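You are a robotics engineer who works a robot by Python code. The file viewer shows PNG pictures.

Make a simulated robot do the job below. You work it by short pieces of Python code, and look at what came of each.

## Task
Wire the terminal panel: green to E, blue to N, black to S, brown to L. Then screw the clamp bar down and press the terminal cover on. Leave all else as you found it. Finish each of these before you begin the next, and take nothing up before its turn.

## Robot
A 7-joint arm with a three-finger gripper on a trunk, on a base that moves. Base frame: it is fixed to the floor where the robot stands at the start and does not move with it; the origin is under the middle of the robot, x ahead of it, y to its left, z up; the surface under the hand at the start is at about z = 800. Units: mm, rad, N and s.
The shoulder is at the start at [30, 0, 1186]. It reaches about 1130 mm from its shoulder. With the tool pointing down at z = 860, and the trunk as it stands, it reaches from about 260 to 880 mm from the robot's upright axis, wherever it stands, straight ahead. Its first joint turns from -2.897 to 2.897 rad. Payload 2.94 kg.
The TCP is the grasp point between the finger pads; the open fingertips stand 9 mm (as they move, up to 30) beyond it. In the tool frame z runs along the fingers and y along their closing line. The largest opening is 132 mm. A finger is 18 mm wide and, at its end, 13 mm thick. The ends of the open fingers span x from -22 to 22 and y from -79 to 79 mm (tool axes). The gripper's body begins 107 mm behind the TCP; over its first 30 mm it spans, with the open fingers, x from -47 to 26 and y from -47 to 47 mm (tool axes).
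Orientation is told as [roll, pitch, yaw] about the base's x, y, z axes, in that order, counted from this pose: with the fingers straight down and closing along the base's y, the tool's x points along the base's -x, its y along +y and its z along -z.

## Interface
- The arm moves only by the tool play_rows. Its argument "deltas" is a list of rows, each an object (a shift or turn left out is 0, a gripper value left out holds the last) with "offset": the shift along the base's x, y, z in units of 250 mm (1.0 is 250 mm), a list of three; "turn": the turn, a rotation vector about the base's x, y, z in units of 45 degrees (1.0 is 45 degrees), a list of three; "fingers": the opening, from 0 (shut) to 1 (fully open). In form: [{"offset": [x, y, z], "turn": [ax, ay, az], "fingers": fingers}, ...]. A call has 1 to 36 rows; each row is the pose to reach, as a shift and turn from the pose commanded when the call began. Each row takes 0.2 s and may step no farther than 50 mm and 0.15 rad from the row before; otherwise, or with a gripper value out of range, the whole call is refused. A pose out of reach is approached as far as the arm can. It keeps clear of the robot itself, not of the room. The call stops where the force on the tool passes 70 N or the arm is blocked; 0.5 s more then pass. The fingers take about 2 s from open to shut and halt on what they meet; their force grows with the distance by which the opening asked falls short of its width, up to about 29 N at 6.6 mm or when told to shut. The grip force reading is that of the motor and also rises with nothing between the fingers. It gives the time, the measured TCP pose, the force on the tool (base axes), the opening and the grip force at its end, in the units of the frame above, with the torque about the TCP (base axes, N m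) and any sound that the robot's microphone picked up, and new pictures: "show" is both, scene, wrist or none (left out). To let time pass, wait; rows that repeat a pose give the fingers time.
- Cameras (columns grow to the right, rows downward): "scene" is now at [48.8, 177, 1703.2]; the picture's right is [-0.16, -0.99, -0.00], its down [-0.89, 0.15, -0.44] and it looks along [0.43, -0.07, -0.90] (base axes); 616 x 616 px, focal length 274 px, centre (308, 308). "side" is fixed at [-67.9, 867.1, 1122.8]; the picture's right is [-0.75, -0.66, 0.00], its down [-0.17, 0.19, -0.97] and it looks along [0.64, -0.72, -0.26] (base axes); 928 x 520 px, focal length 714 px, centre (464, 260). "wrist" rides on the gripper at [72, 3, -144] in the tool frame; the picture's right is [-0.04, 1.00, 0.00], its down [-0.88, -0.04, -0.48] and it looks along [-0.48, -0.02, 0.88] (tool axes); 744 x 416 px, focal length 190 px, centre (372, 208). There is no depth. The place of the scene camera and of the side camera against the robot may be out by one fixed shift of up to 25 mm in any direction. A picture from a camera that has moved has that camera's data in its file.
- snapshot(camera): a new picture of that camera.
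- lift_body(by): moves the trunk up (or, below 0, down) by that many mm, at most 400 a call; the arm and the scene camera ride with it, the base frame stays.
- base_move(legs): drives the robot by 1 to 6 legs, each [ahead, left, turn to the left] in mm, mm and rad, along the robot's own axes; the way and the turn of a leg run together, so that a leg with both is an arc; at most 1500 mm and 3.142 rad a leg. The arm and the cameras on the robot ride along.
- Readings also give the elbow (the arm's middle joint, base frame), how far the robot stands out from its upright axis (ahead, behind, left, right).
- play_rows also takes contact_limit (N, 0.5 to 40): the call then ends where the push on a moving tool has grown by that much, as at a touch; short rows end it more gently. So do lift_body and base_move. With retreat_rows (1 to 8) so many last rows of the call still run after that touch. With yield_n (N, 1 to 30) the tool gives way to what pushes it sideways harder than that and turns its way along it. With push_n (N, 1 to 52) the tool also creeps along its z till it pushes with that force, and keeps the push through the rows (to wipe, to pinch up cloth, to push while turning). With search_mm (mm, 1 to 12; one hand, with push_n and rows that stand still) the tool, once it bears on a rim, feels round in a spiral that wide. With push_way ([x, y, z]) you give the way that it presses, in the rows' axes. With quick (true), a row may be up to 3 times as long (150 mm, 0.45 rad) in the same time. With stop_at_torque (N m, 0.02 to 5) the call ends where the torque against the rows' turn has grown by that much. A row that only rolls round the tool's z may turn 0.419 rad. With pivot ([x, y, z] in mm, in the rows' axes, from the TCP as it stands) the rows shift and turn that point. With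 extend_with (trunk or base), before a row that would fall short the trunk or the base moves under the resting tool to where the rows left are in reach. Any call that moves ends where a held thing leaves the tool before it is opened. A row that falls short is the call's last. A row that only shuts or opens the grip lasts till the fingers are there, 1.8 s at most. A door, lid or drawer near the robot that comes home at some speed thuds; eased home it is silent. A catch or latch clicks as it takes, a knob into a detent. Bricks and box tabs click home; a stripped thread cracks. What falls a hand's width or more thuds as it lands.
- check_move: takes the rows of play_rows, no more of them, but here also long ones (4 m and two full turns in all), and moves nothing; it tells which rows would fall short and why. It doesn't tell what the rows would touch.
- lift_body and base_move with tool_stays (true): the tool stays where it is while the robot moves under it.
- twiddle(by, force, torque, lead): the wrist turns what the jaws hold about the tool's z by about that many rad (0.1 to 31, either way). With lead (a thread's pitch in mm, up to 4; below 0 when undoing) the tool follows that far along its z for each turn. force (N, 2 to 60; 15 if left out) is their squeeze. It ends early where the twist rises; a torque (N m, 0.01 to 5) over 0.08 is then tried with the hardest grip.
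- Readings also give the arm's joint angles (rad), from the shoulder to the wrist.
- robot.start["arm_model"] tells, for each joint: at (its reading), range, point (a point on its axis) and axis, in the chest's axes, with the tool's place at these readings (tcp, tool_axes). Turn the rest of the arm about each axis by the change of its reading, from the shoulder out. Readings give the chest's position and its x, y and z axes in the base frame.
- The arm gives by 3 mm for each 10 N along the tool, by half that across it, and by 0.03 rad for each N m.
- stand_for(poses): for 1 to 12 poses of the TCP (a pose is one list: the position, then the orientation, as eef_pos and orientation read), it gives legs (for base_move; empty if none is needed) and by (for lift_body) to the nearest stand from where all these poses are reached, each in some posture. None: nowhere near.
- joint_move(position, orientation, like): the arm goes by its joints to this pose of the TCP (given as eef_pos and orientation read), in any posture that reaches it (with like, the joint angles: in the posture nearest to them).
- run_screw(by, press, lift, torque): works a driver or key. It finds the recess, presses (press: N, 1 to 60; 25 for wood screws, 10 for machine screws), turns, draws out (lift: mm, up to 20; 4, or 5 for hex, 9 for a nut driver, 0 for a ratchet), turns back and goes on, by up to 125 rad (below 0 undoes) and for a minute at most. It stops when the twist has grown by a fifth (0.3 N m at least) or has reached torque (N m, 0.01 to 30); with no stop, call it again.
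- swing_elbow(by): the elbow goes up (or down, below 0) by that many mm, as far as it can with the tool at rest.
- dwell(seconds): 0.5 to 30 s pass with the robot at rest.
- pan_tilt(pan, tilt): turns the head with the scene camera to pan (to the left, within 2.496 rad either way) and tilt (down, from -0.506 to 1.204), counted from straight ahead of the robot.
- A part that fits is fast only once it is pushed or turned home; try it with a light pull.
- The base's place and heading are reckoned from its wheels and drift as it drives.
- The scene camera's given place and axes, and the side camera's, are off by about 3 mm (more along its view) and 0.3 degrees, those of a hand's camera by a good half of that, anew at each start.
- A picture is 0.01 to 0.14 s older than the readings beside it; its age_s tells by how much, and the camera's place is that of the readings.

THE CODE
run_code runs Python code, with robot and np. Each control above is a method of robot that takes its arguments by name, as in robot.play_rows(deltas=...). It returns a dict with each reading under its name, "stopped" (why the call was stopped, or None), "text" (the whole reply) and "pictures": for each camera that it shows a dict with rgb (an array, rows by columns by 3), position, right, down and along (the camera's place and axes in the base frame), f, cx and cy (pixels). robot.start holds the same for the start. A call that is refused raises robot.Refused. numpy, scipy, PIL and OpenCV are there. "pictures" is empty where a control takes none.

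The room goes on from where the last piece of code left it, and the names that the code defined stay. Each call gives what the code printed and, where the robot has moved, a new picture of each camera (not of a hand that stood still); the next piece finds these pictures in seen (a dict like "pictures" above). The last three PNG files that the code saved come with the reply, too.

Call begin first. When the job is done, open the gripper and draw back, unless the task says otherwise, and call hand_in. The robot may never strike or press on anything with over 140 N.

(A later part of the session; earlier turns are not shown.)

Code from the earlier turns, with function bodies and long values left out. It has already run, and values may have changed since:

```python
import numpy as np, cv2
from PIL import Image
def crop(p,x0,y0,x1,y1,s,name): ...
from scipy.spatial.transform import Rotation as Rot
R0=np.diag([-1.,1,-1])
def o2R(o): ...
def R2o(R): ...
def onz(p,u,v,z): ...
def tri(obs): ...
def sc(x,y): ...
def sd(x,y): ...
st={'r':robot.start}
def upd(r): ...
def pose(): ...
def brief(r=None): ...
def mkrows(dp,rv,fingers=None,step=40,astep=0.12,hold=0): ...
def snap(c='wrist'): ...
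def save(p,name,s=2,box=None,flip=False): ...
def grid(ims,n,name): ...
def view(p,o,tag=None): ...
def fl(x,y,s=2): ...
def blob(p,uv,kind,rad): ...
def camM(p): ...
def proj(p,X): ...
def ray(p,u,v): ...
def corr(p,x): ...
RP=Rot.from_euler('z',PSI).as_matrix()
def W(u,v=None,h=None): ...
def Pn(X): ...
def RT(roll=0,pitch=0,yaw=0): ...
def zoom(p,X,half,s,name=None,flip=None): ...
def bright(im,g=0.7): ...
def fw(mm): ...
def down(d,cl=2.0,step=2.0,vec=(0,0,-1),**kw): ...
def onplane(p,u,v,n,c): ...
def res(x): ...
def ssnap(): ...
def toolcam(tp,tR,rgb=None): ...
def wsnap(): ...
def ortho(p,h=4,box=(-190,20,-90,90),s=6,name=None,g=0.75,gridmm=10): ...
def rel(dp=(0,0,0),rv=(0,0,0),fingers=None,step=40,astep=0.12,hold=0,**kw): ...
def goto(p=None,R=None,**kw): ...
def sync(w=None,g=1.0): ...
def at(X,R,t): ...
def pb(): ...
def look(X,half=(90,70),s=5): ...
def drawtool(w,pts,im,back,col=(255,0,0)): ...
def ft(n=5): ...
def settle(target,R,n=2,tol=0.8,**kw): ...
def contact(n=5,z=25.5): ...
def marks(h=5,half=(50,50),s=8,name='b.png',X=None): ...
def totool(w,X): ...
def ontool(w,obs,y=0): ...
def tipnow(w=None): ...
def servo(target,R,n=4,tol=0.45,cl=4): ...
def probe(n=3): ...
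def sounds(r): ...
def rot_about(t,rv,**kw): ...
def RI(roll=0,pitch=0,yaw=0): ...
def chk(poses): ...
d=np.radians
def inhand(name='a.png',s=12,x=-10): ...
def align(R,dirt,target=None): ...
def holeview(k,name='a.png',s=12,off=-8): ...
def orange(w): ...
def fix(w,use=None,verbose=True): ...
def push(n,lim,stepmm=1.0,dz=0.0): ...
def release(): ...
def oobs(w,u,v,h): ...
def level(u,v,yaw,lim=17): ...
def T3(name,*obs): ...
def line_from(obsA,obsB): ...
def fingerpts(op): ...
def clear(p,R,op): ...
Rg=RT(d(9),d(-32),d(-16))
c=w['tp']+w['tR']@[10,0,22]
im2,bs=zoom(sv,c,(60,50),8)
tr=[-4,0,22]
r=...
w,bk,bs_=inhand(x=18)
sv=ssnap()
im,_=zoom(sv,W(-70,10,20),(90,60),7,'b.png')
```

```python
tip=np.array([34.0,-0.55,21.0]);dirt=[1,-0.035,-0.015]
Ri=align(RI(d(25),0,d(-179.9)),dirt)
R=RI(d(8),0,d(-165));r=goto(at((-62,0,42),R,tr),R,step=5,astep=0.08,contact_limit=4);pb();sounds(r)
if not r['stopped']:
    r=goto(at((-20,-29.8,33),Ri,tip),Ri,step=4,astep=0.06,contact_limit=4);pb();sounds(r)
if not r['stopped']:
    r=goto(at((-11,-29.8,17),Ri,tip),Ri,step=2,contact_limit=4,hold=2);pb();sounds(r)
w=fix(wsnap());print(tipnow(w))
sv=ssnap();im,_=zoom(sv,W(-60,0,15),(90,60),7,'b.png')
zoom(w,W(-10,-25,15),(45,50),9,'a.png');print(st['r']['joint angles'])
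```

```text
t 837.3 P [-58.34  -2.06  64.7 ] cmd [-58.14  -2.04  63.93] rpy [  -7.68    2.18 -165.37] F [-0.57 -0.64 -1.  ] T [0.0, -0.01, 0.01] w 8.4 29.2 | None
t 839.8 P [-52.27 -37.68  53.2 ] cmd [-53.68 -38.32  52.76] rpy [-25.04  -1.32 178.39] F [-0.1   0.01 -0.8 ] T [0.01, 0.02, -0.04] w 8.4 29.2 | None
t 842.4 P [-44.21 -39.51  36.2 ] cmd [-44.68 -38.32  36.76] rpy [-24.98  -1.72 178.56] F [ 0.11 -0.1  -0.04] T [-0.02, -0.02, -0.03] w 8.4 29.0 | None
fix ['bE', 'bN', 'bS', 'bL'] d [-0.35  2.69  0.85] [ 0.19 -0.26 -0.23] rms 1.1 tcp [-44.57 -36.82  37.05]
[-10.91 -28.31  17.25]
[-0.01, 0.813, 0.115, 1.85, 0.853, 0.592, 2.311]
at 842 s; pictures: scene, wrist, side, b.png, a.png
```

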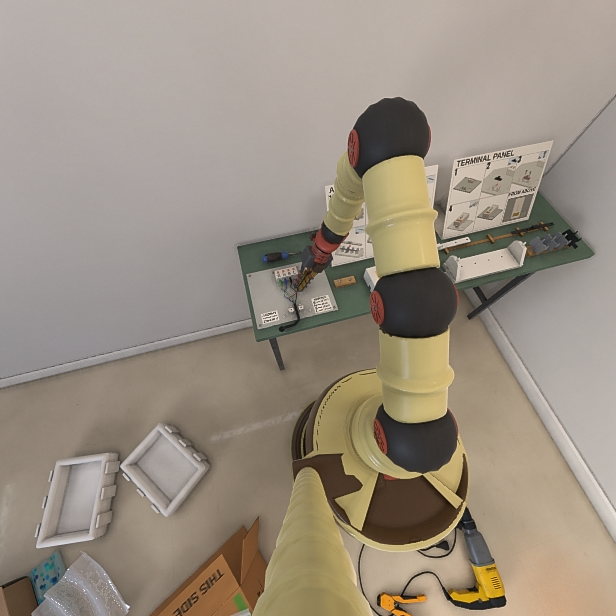

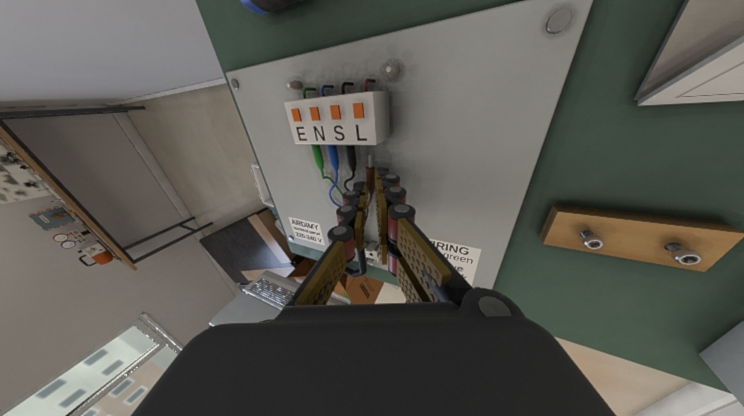

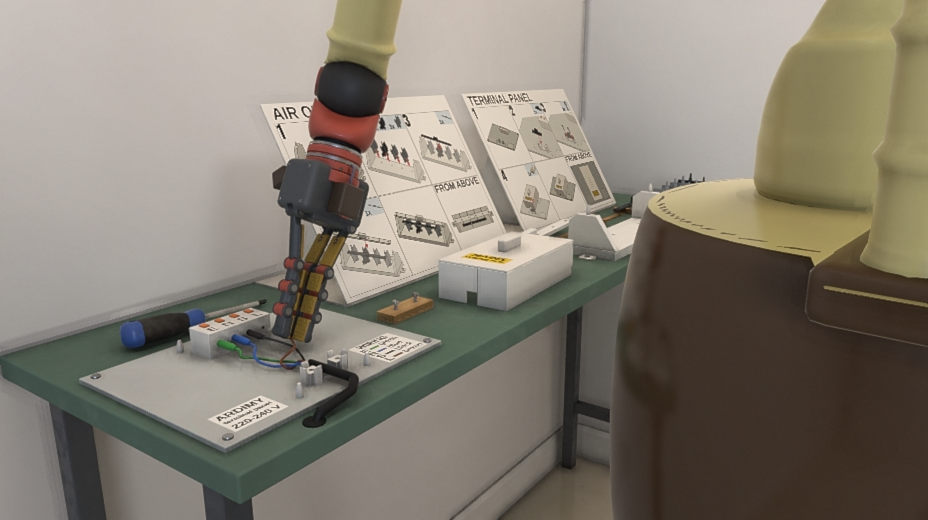

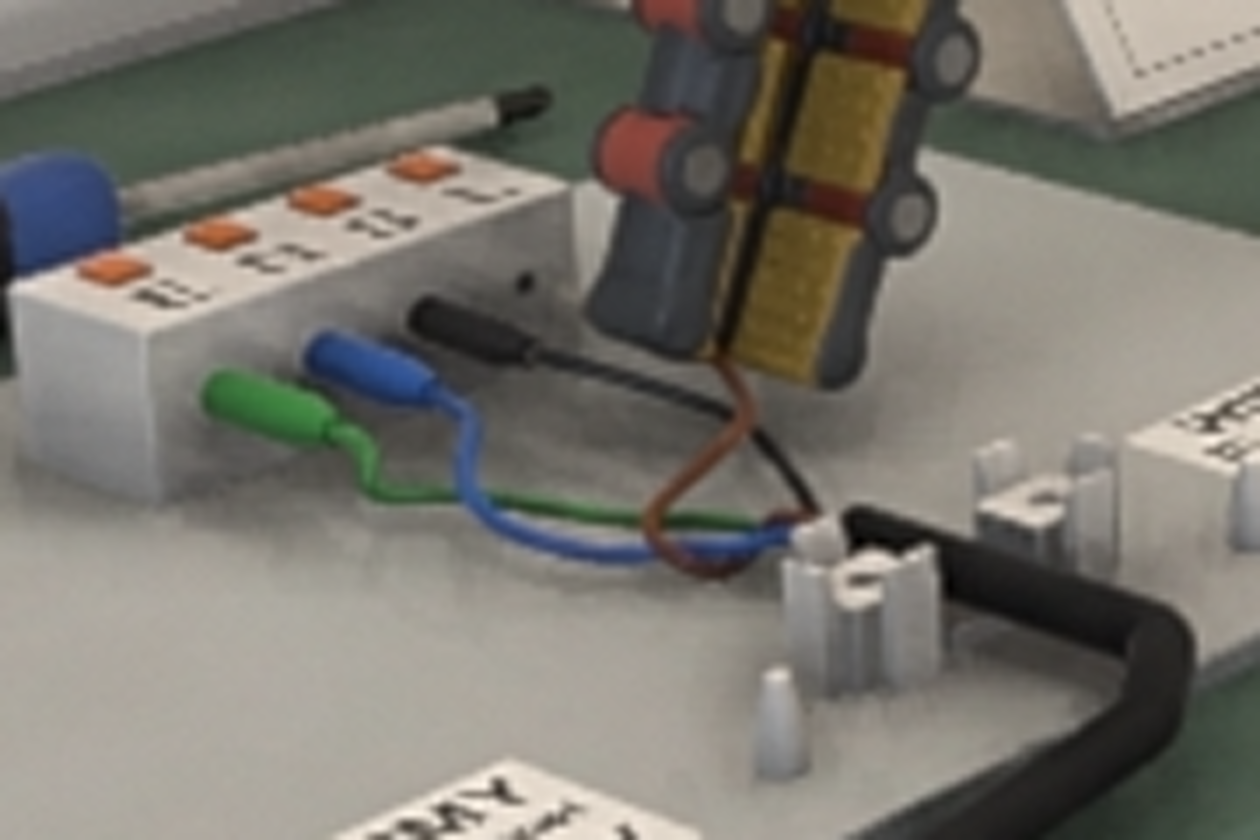

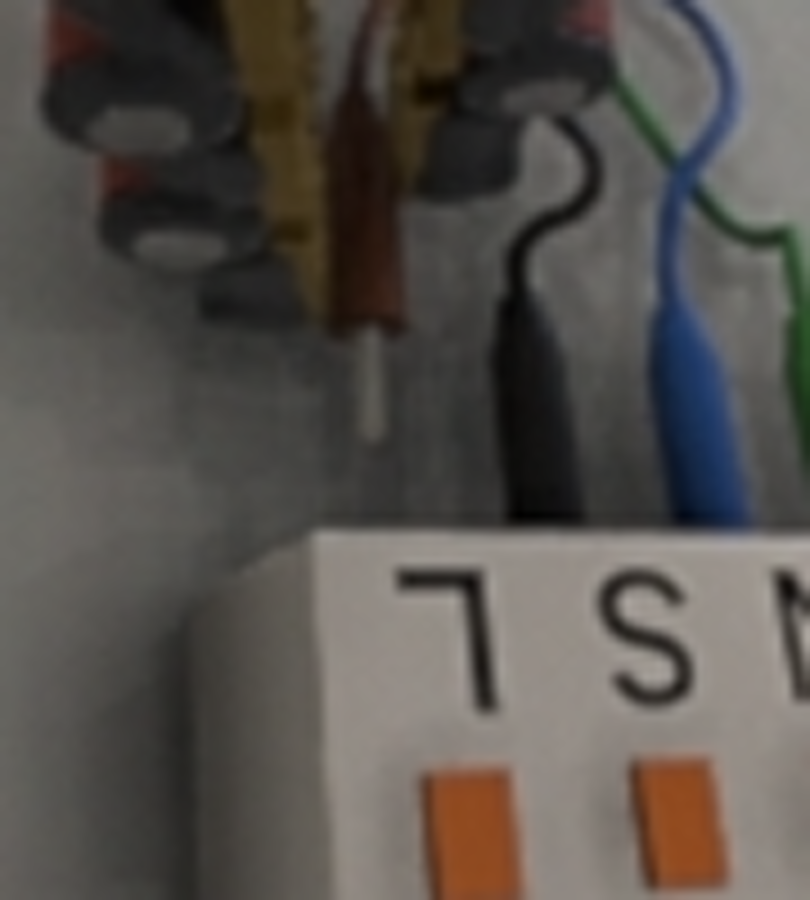

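```python
w=servo([-4,-29.8,15.2],Ri)
e=tipnow(w)-[-4,-29.8,15.2]
if np.abs(e[1:]).max()<0.7: push(8,5)
sv=ssnap();im,_=zoom(sv,W(-40,-10,15),(70,45),9,'b.png')
```

```text
tip [-10.93 -28.32  17.25] meas [-10.57 -31.    16.39] rot err [-0.01 -0.08  0.01]
  tip [ -2.83 -29.14  15.84] meas [ -2.14 -30.56  14.55] rot err [-0.01  0.04  0.02]
  tip [ -4.69 -30.05  15.02] meas [ -4.42 -32.23  14.35] rot err [-0.01  0.03  0.01]
tip [ -3.66 -30.22  15.64] meas [ -3.95 -30.84  15.45] F [-0.84  0.05  0.3 ] w 8.4
tip [ -3.82 -30.03  15.91] meas [ -4.1  -30.66  15.39] F [-0.28  0.31  0.4 ] w 8.4
tip [ -2.64 -30.38  16.45] meas [ -2.13 -32.07  15.89] F [-0.19  0.34  0.41] w 8.4
tip [ -1.72 -30.49  16.57] meas [ -2.18 -32.57  15.89] F [0.06 0.37 0.09] w 8.4
tip [ -0.93 -30.58  16.27] meas [ -0.49 -31.74  14.89] F [0.05 0.35 0.07] w 8.4
tip [  0.17 -29.67  16.54] meas [ -0.11 -30.97  15.89] F [0.06 0.02 0.08] w 8.4
tip [  0.81 -29.89  16.71] meas [  2.04 -31.11  16.26] F [-0.83  0.32  0.94] w 8.4
tip [  1.82 -30.21  17.  ] meas [  2.34 -31.56  16.12] F [-2.68  1.52  2.79] w 8.4
at 850 s; pictures: scene, wrist, side, b.png
```

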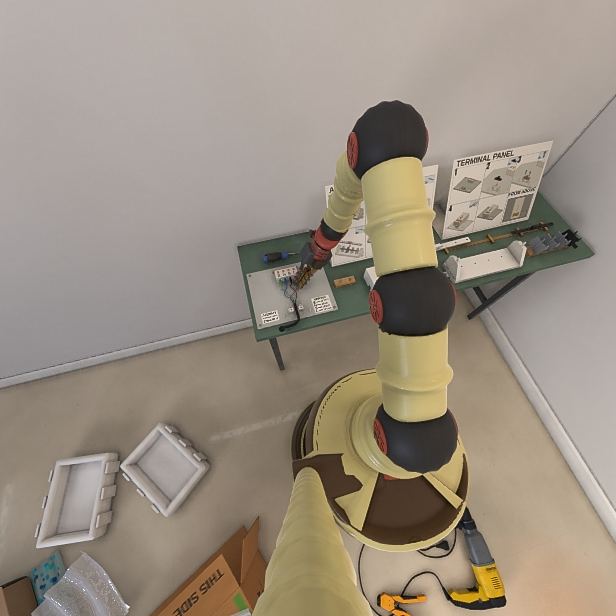

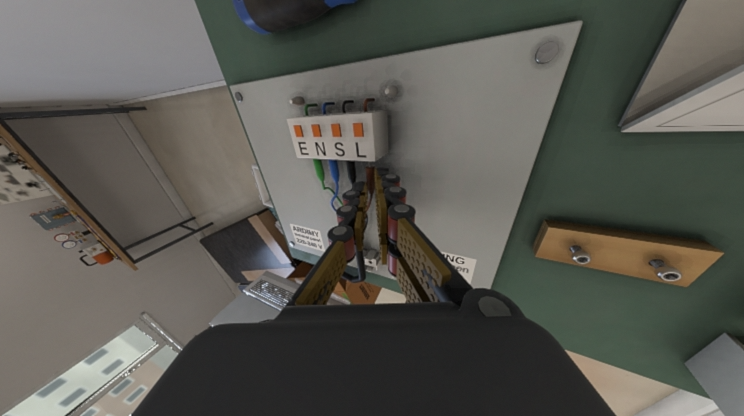

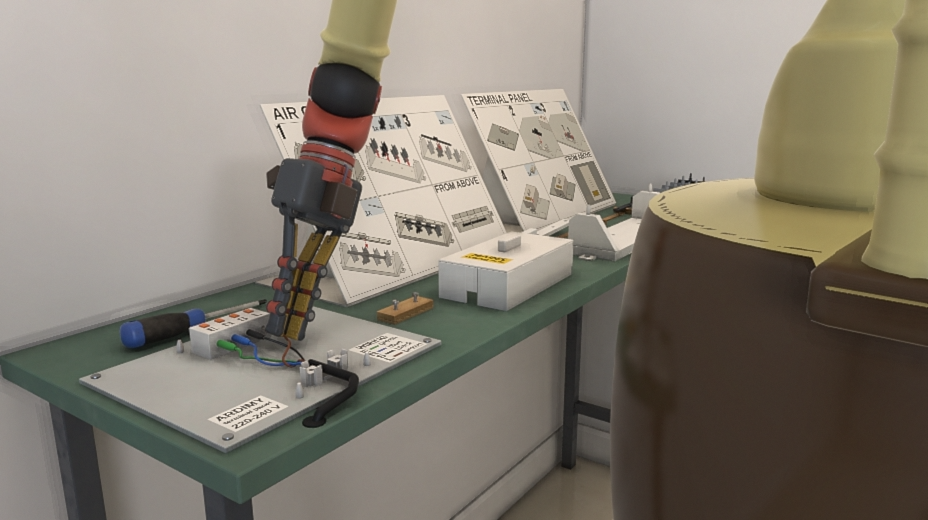

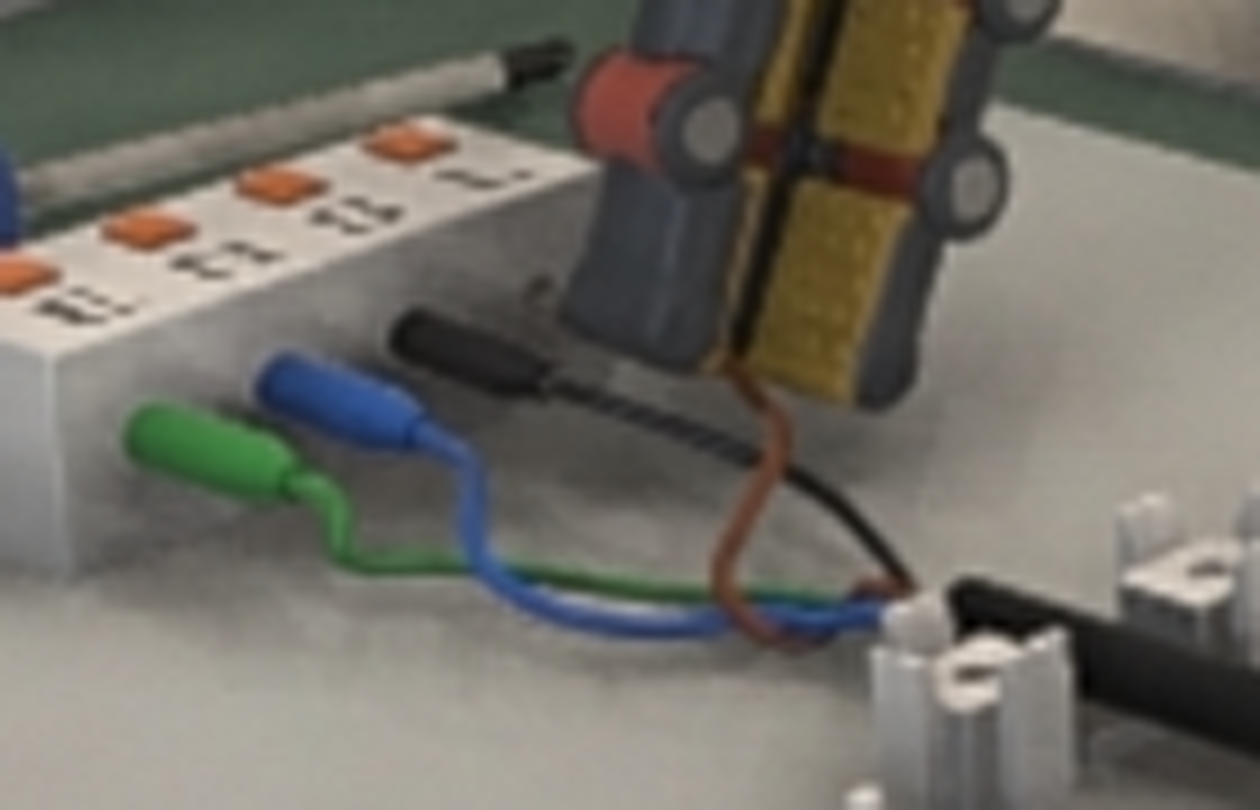

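```python
rel(RP@np.array([0,0.3,0.5]),hold=1)
push(17,15)
sv=ssnap();im,_=zoom(sv,W(-40,-10,15),(70,45),9,'b.png')
```

```text
tip [  2.94 -29.91  16.83] meas [  2.38 -31.    15.9 ] F [-3.1  -0.17  0.9 ] w 8.4
tip [  4.64 -29.77  16.37] meas [  5.16 -32.46  15.02] F [-3.82  0.01  2.34] w 8.4
tip [  5.15 -29.74  16.3 ] meas [  5.6  -30.44  16.03] F [-5.43  1.91  1.99] w 8.4
tip [  5.15 -29.76  16.33] meas [  5.58 -30.58  15.89] F [-5.92  2.33  2.28] w 8.4
tip [  5.76 -29.77  16.27] meas [  6.09 -30.4   15.99] F [-6.76  0.81  2.22] w 8.4
tip [  6.33 -29.6   16.06] meas [  5.96 -31.79  15.66] F [-8.48  0.14  2.56] w 8.4
tip [  6.77 -29.32  15.6 ] meas [  6.26 -31.37  15.12] F [-9.37 -1.44  2.42] w 8.4
tip [  8.03 -29.53  15.55] meas [  9.48 -31.14  14.92] F [-8.96  0.18  2.93] w 8.1
tip [  8.6  -29.51  15.59] meas [  9.91 -31.14  14.88] F [-8.47 -0.47  1.03] w 8.1
   SOUND heard: snap
tip [  9.34 -29.4   15.35] meas [  8.66 -31.19  14.79] F [-8.59 -0.06  0.6 ] w 8.1
tip [  9.86 -29.41  15.36] meas [  9.06 -31.23  14.79] F [-7.81 -0.23  1.  ] w 8.1
tip [ 10.5  -29.62  15.66] meas [ 11.42 -30.81  14.2 ] F [-10.81  -0.85   1.25] w 8.1
tip [ 10.52 -29.61  15.64] meas [ 11.42 -30.81  14.2 ] F [-11.66  -1.2    2.12] w 8.1
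tip [ 10.52 -29.55  15.56] meas [ 11.36 -30.78  14.09] F [-12.97  -2.1    3.74] w 8.1
!! off by [-6.22 -0.22 -0.4 ]
tip [ 10.52 -29.65  15.65] meas [ 11.37 -30.9   13.94] F [-15.68  -1.14   4.91] w 8.1
at 861 s; pictures: scene, wrist, side, b.png
```

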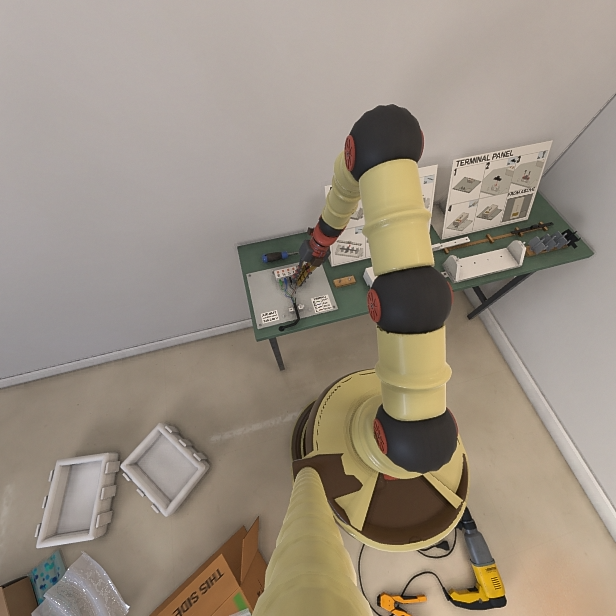

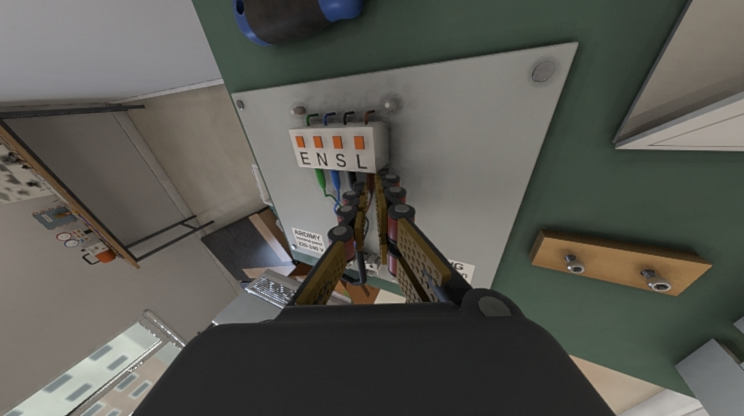

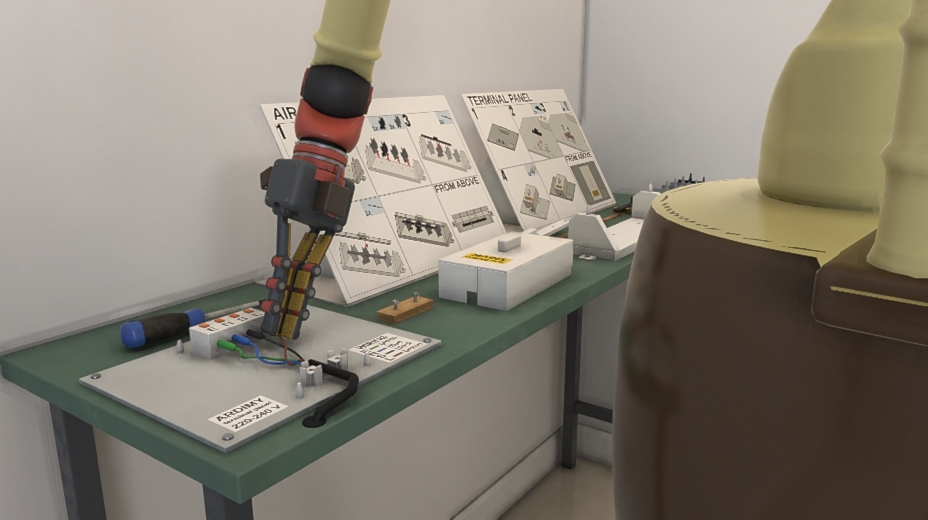

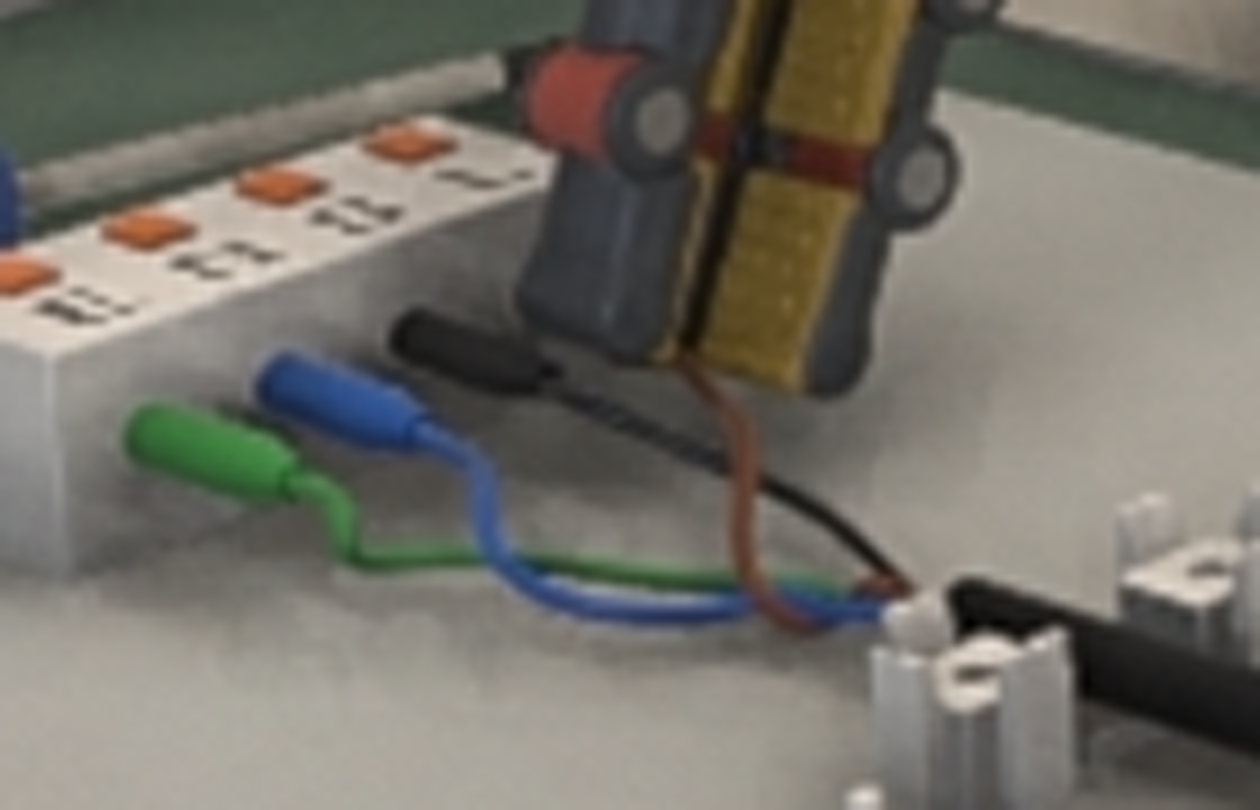

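```python
release()
goto(W(-40,-10,85),RT(0,0,d(-90)),step=15)
goto(W(-50,55,75),RT(),hold=2);pb()
w=fix(wsnap());ortho(w,12,(-160,50,-70,70),5,'a.png')
sv=ssnap();im,_=zoom(sv,W(-40,-10,15),(70,45),9,'b.png')
```

```text
pull [ 10.44 -29.5   15.3 ] [-0.54  0.94  0.2 ]
pull [ 10.38 -29.38  15.23] [ 1.62  0.01 -1.09]
pull [ 10.4  -29.67  15.8 ] [ 4.   -0.79 -2.02]
pull [ 10.39 -30.03  16.37] [ 5.67  0.08 -2.65]
[ 1.54 -0.48 -1.47]
t 867.5 P [-23.29 -40.37  35.6 ] cmd [-24.19 -40.02  34.7 ] rpy [-24.75  -1.66 178.44] F [ 0.26 -0.19  0.11] T [-0.02, 0.0, 0.02] w 13.2 0.0 | None
t 869.0 P [-24.53 -44.56  45.8 ] cmd [-25.01 -45.1   45.57] rpy [-24.75  -1.66 178.44] F [ 0.32 -0.84 -0.7 ] T [-0.02, -0.02, -0.01] w 13.2 0.0 | None
t 878.0 P [-49.15  55.7   76.  ] cmd [-50.  55.  75.] rpy [-0.06 -0.06 -0.34] F [0.13 0.19 0.07] T [0.0, -0.04, 0.0] w 13.2 0.0 | None
fix ['bL', 'pL', 'pR'] d [-0.1  -0.09 -0.47] [0.25 0.17 0.96] rms 0.37 tcp [-49.25  55.61  75.53]
at 878 s; pictures: scene, wrist, side, a.png, b.png
```

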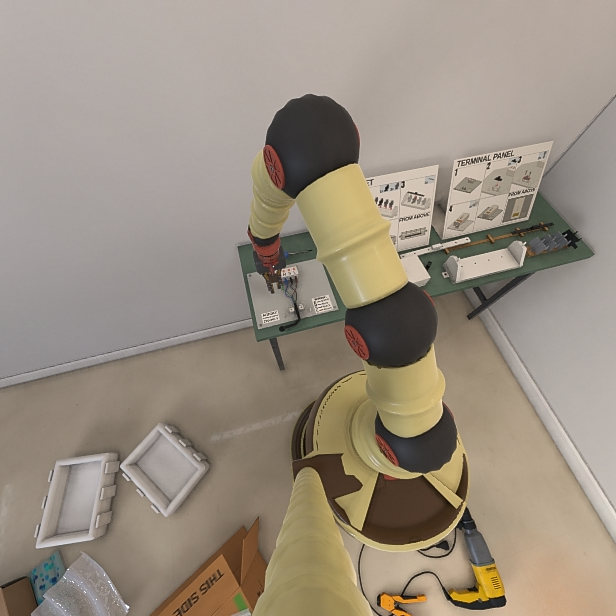

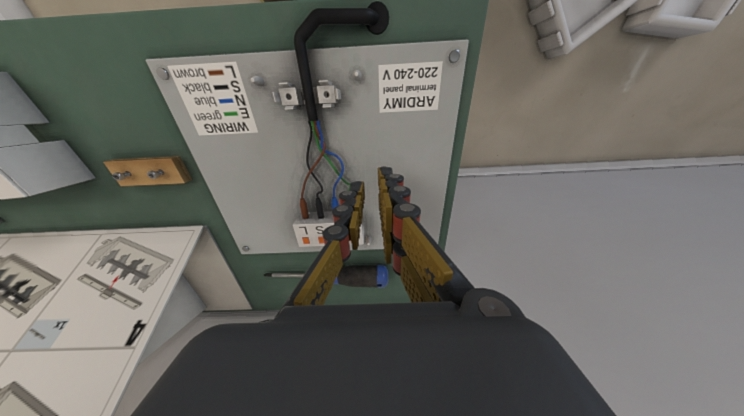

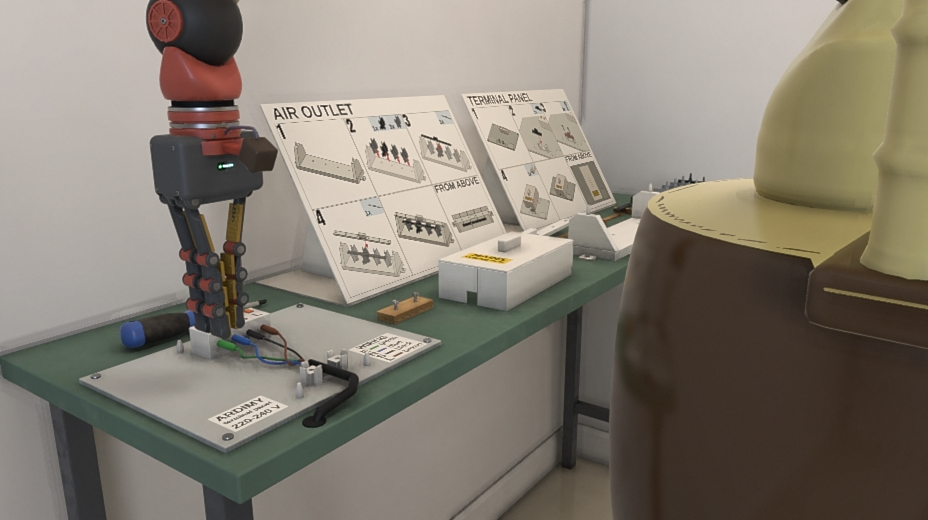

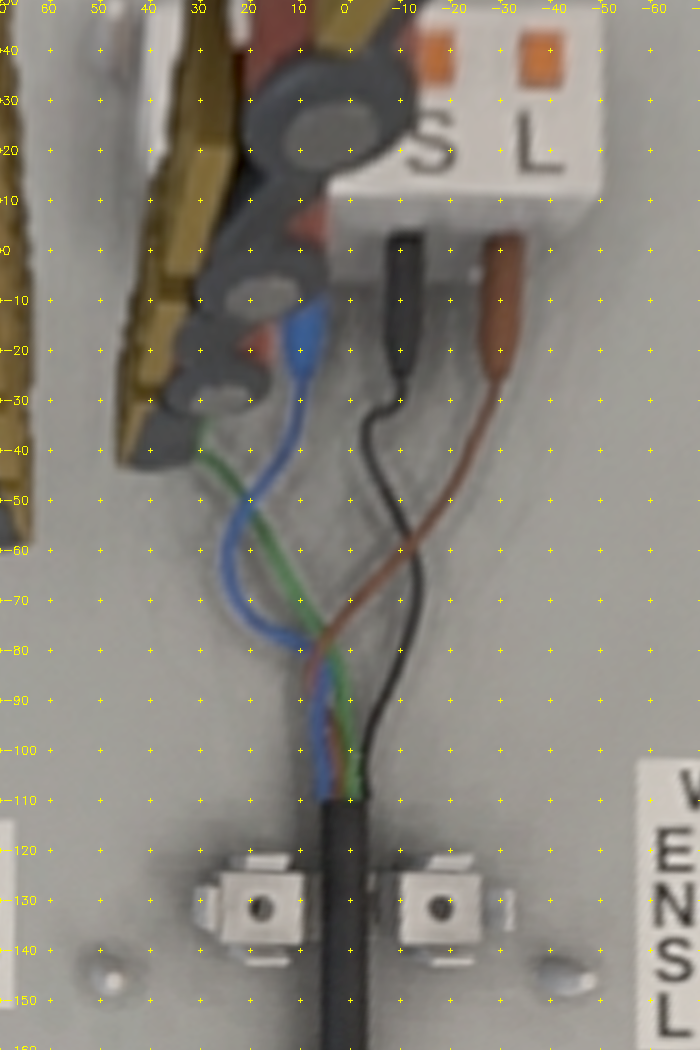

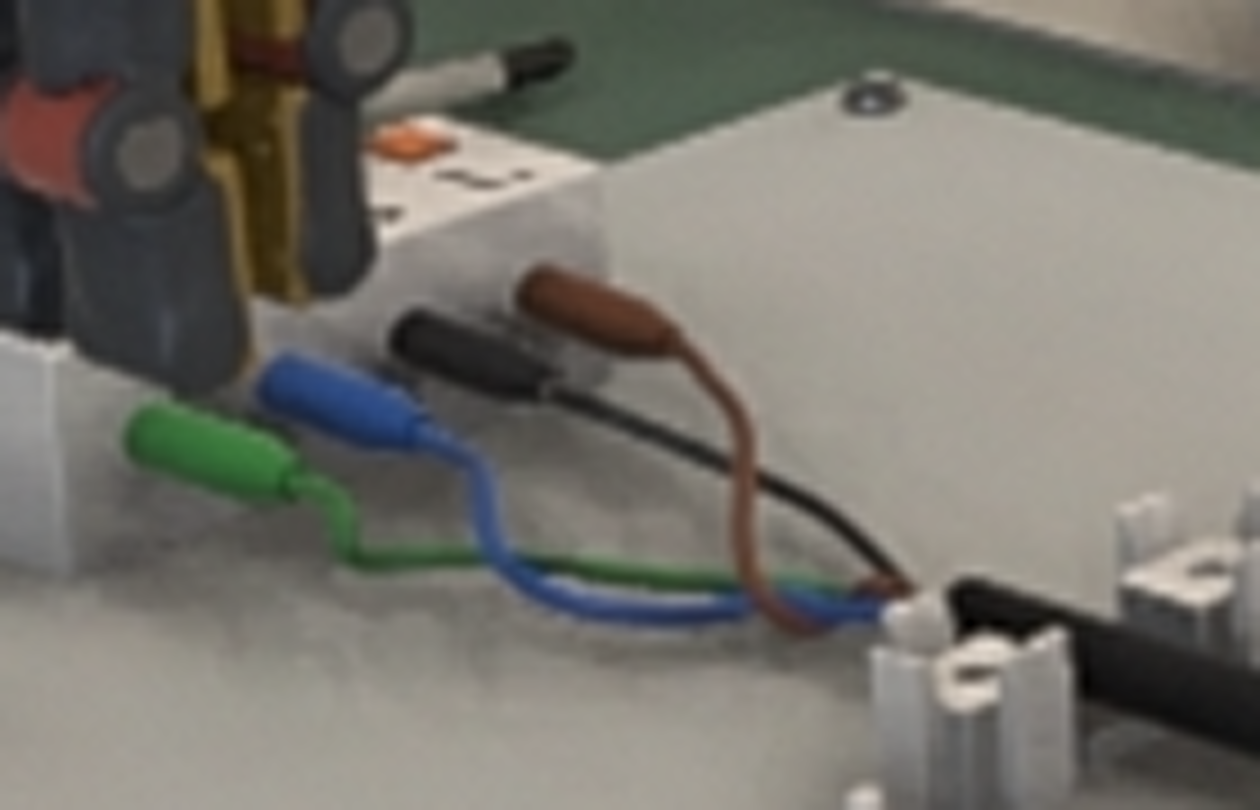

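```python
goto(W(-50,55,170),RT(),step=20)
goto([590,-90,960],R0,step=30,hold=2);brief()
wb1=wsnap();im,bb1=zoom(wb1,[605,-97,805],(70,60),8,'a.png')
print(st['r']['joint angles'])
```

```text
t 885.7 p [591.0, -90.7, 956.2] o [-0.006, -0.001, -0.002] F [0.0, -0.8, 0.1] T [-0.01, 0.03, 0.02] w 13.2 gf 0.0 stop None
   | mean force: [0.02, -0.41, 0.05]
   | joints allow a turn about the tool's z of: [3.491, -2.269]
[0.614, 0.756, 0.11, 1.463, -0.002, 0.805, -0.609]
at 886 s; pictures: scene, wrist, side, a.png
```

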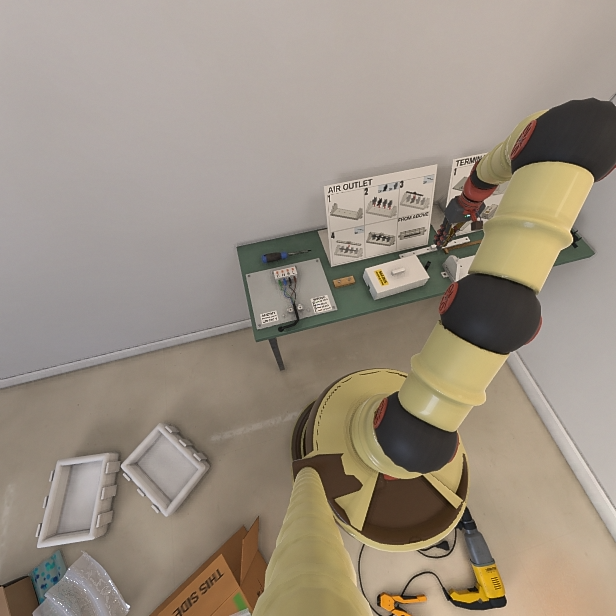

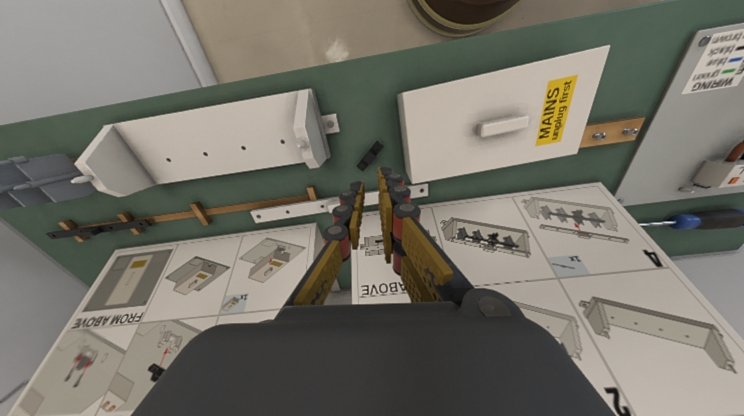

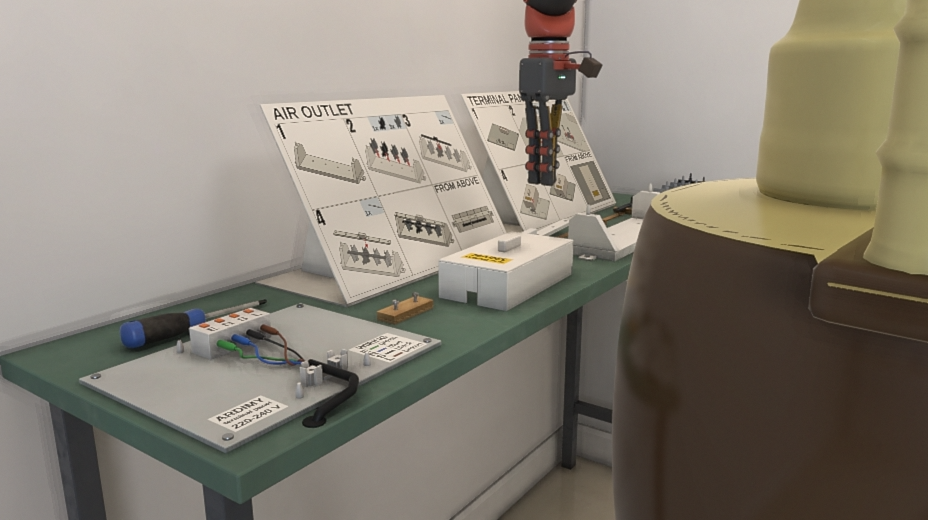

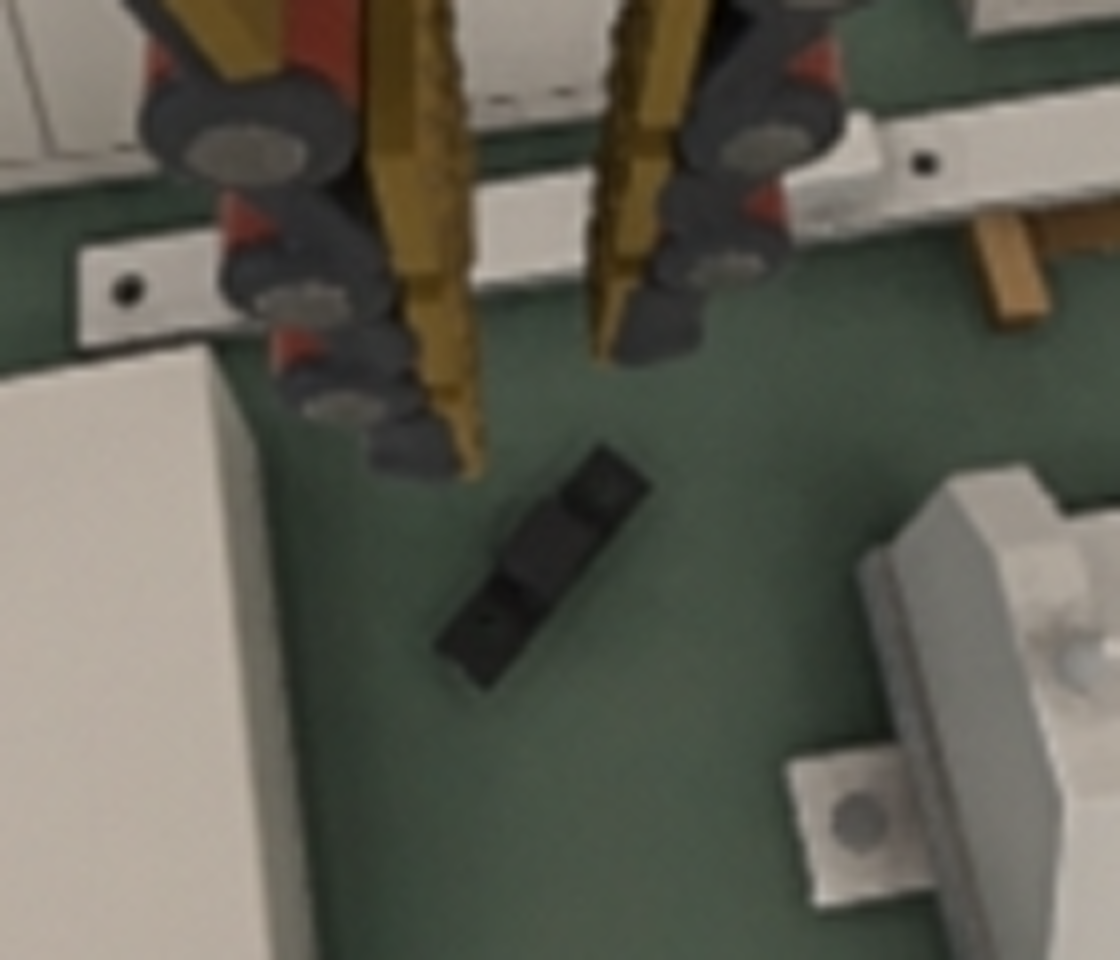

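```python
def orthob(p,z,box,s=10,name=None,g=0.6,gridmm=10):
    x0,x1,y0,y1=box
    xx=x1-(np.arange(int((x1-x0)*s))+.5)/s;yy=y1-(np.arange(int((y1-y0)*s))+.5)/s
    X,Y=np.meshgrid(xx,yy,indexing='ij');P=np.stack([X,Y,np.full_like(X,z)],-1)
    m=proj(p,P).astype(np.float32)-.5
    im=bright(cv2.remap(p['rgb'],m[...,0],m[...,1],cv2.INTER_CUBIC),g)
    if gridmm:
        for u in range(int(np.ceil(x0/gridmm))*gridmm,int(x1)+1,gridmm):
            cv2.putText(im,str(u),(2,int((x1-u)*s)+4),0,0.4,(255,255,0),1)
            for v in range(int(np.ceil(y0/gridmm))*gridmm,int(y1)+1,gridmm):
                cv2.drawMarker(im,(int((y1-v)*s),int((x1-u)*s)),(255,255,0),cv2.MARKER_CROSS,5,1)
        for v in range(int(np.ceil(y0/gridmm))*gridmm,int(y1)+1,gridmm): cv2.putText(im,str(v),(int((y1-v)*s)-10,12),0,0.4,(255,255,0),1)
    if name: Image.fromarray(im).save(name)
    return im
def RB(yaw,pitch=0,roll=0): return Rot.from_euler('xyz',[d(roll),d(pitch),d(yaw)]).as_matrix()@R0
print(Pn(np.array([0,0,0])),[onz(*bb1(*q),805) for q in((485,620),(603,485))])
def avg(n=4):
    ws=[wsnap() for i in range(n)];w=ws[-1];w['rgb']=np.mean([q['rgb'] for q in ws],0).astype(np.uint8);return w
goto([605,-98,890],RB(-40),fingers=fw(30),step=10,hold=3,contact_limit=5);brief()
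wb2=avg();im,bb2=zoom(wb2,[597,-92,808],(40,45),12);Image.fromarray(bright(im,.45)).save('a.png')
orthob(wb2,806,(555,640,-135,-50),10,'b.png',g=.45)
```

```text
[-656.53 -401.07 -808.5 ] [array([579.03, -81.93, 805.  ]), array([ 603.99, -106.05,  805.  ])]
t 889.4 p [605.4, -98.5, 890.6] o [0.005, 0.004, -0.703] F [0.0, 0.1, -1.0] T [0.0, 0.02, 0.05] w 29.7 gf 0.0 stop None
   | mean force: [0.06, -0.06, -0.26]
   | joints allow a turn about the tool's z of: [2.793, -2.967]
at 889 s; pictures: scene, wrist, side, a.png, b.png
```

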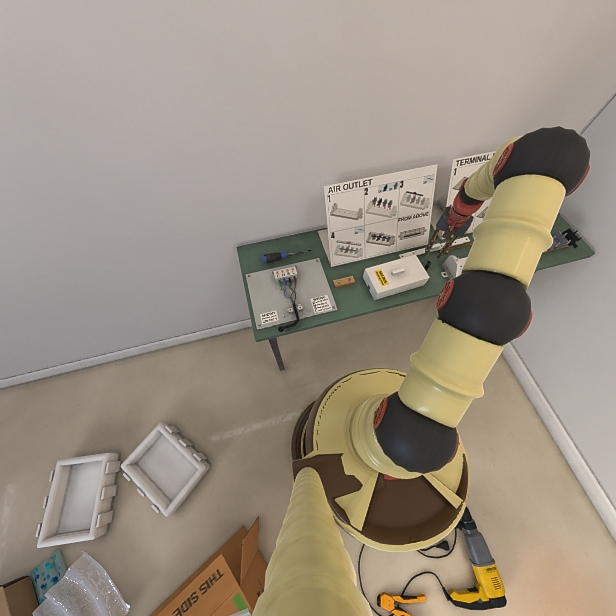

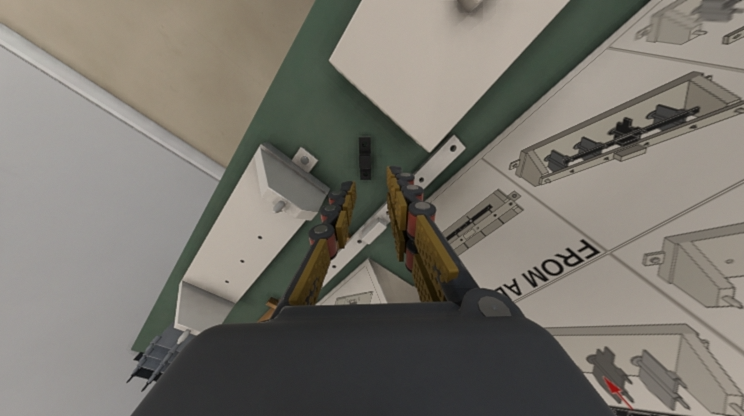

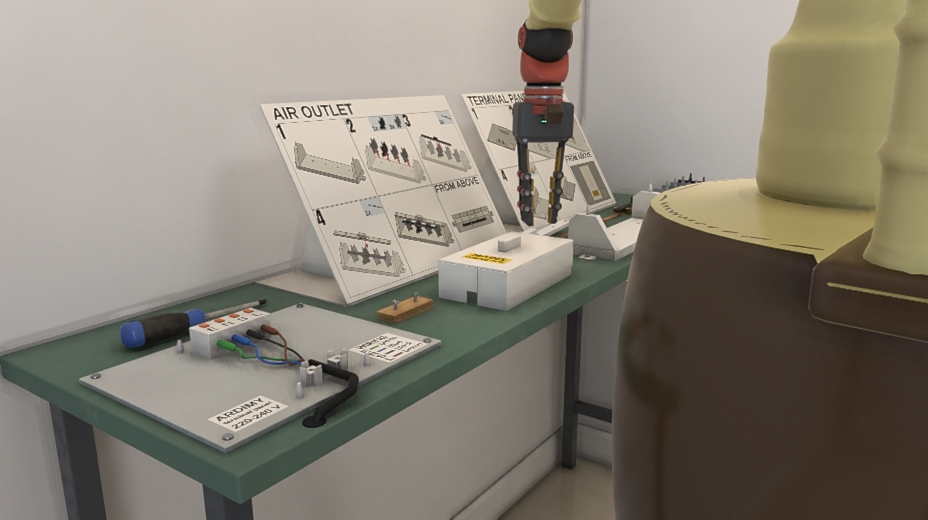

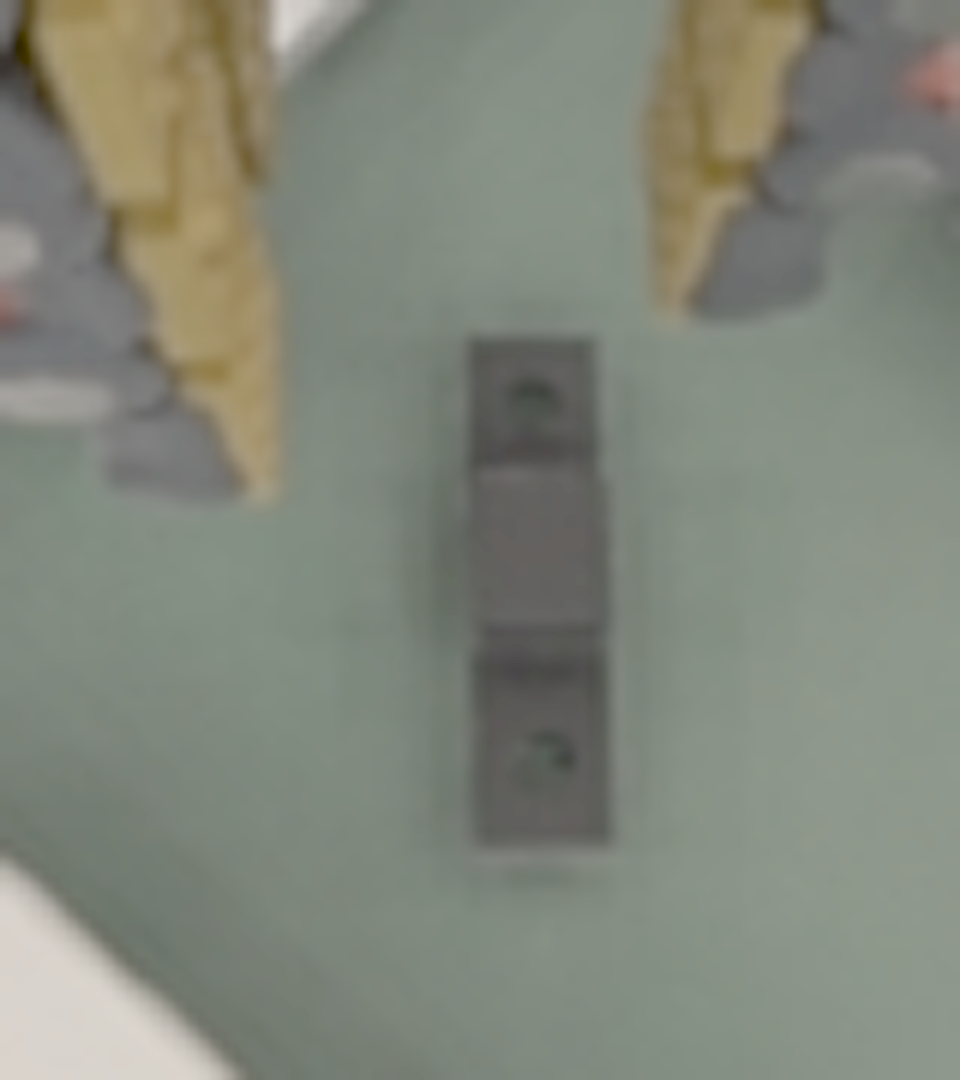

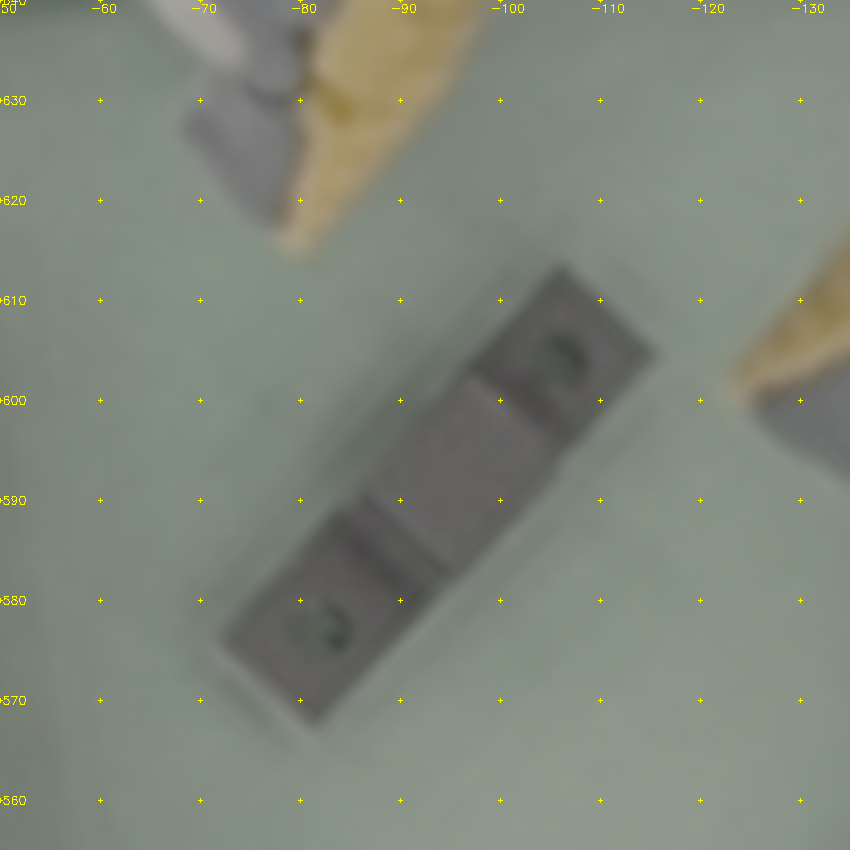

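```python
goto([605,-98,925],RB(-40),step=10)
goto([520,-175,925],RB(-40),step=20,hold=3);brief()
wb3=avg();im,bb3=zoom(wb3,[591,-94,808],(30,30),16);Image.fromarray(bright(im,.45)).save('a.png')
goto([560,-300,960],RB(0),step=20,hold=3);brief()
w=avg();save(w,'b.png',2,flip=True)
```

```text
t 892.6 p [522.6, -173.2, 925.1] o [0.005, 0.004, -0.701] F [0.1, -0.3, 0.5] T [-0.01, -0.03, -0.02] w 29.7 gf 0.1 stop None
   | mean force: [-0.73, -0.13, 0.03]
   | joints allow a turn about the tool's z of: [2.967, -2.793]
t 895.0 p [561.1, -299.2, 960.0] o [0.0, 0.003, -0.002] F [0.2, 0.3, 0.7] T [0.03, -0.01, -0.02] w 29.7 gf 0.1 stop None
   | mean force: [-0.03, -0.24, -0.04]
   | joints allow a turn about the tool's z of: [3.84, -2.094]
at 895 s; pictures: scene, wrist, side, a.png, b.png
```

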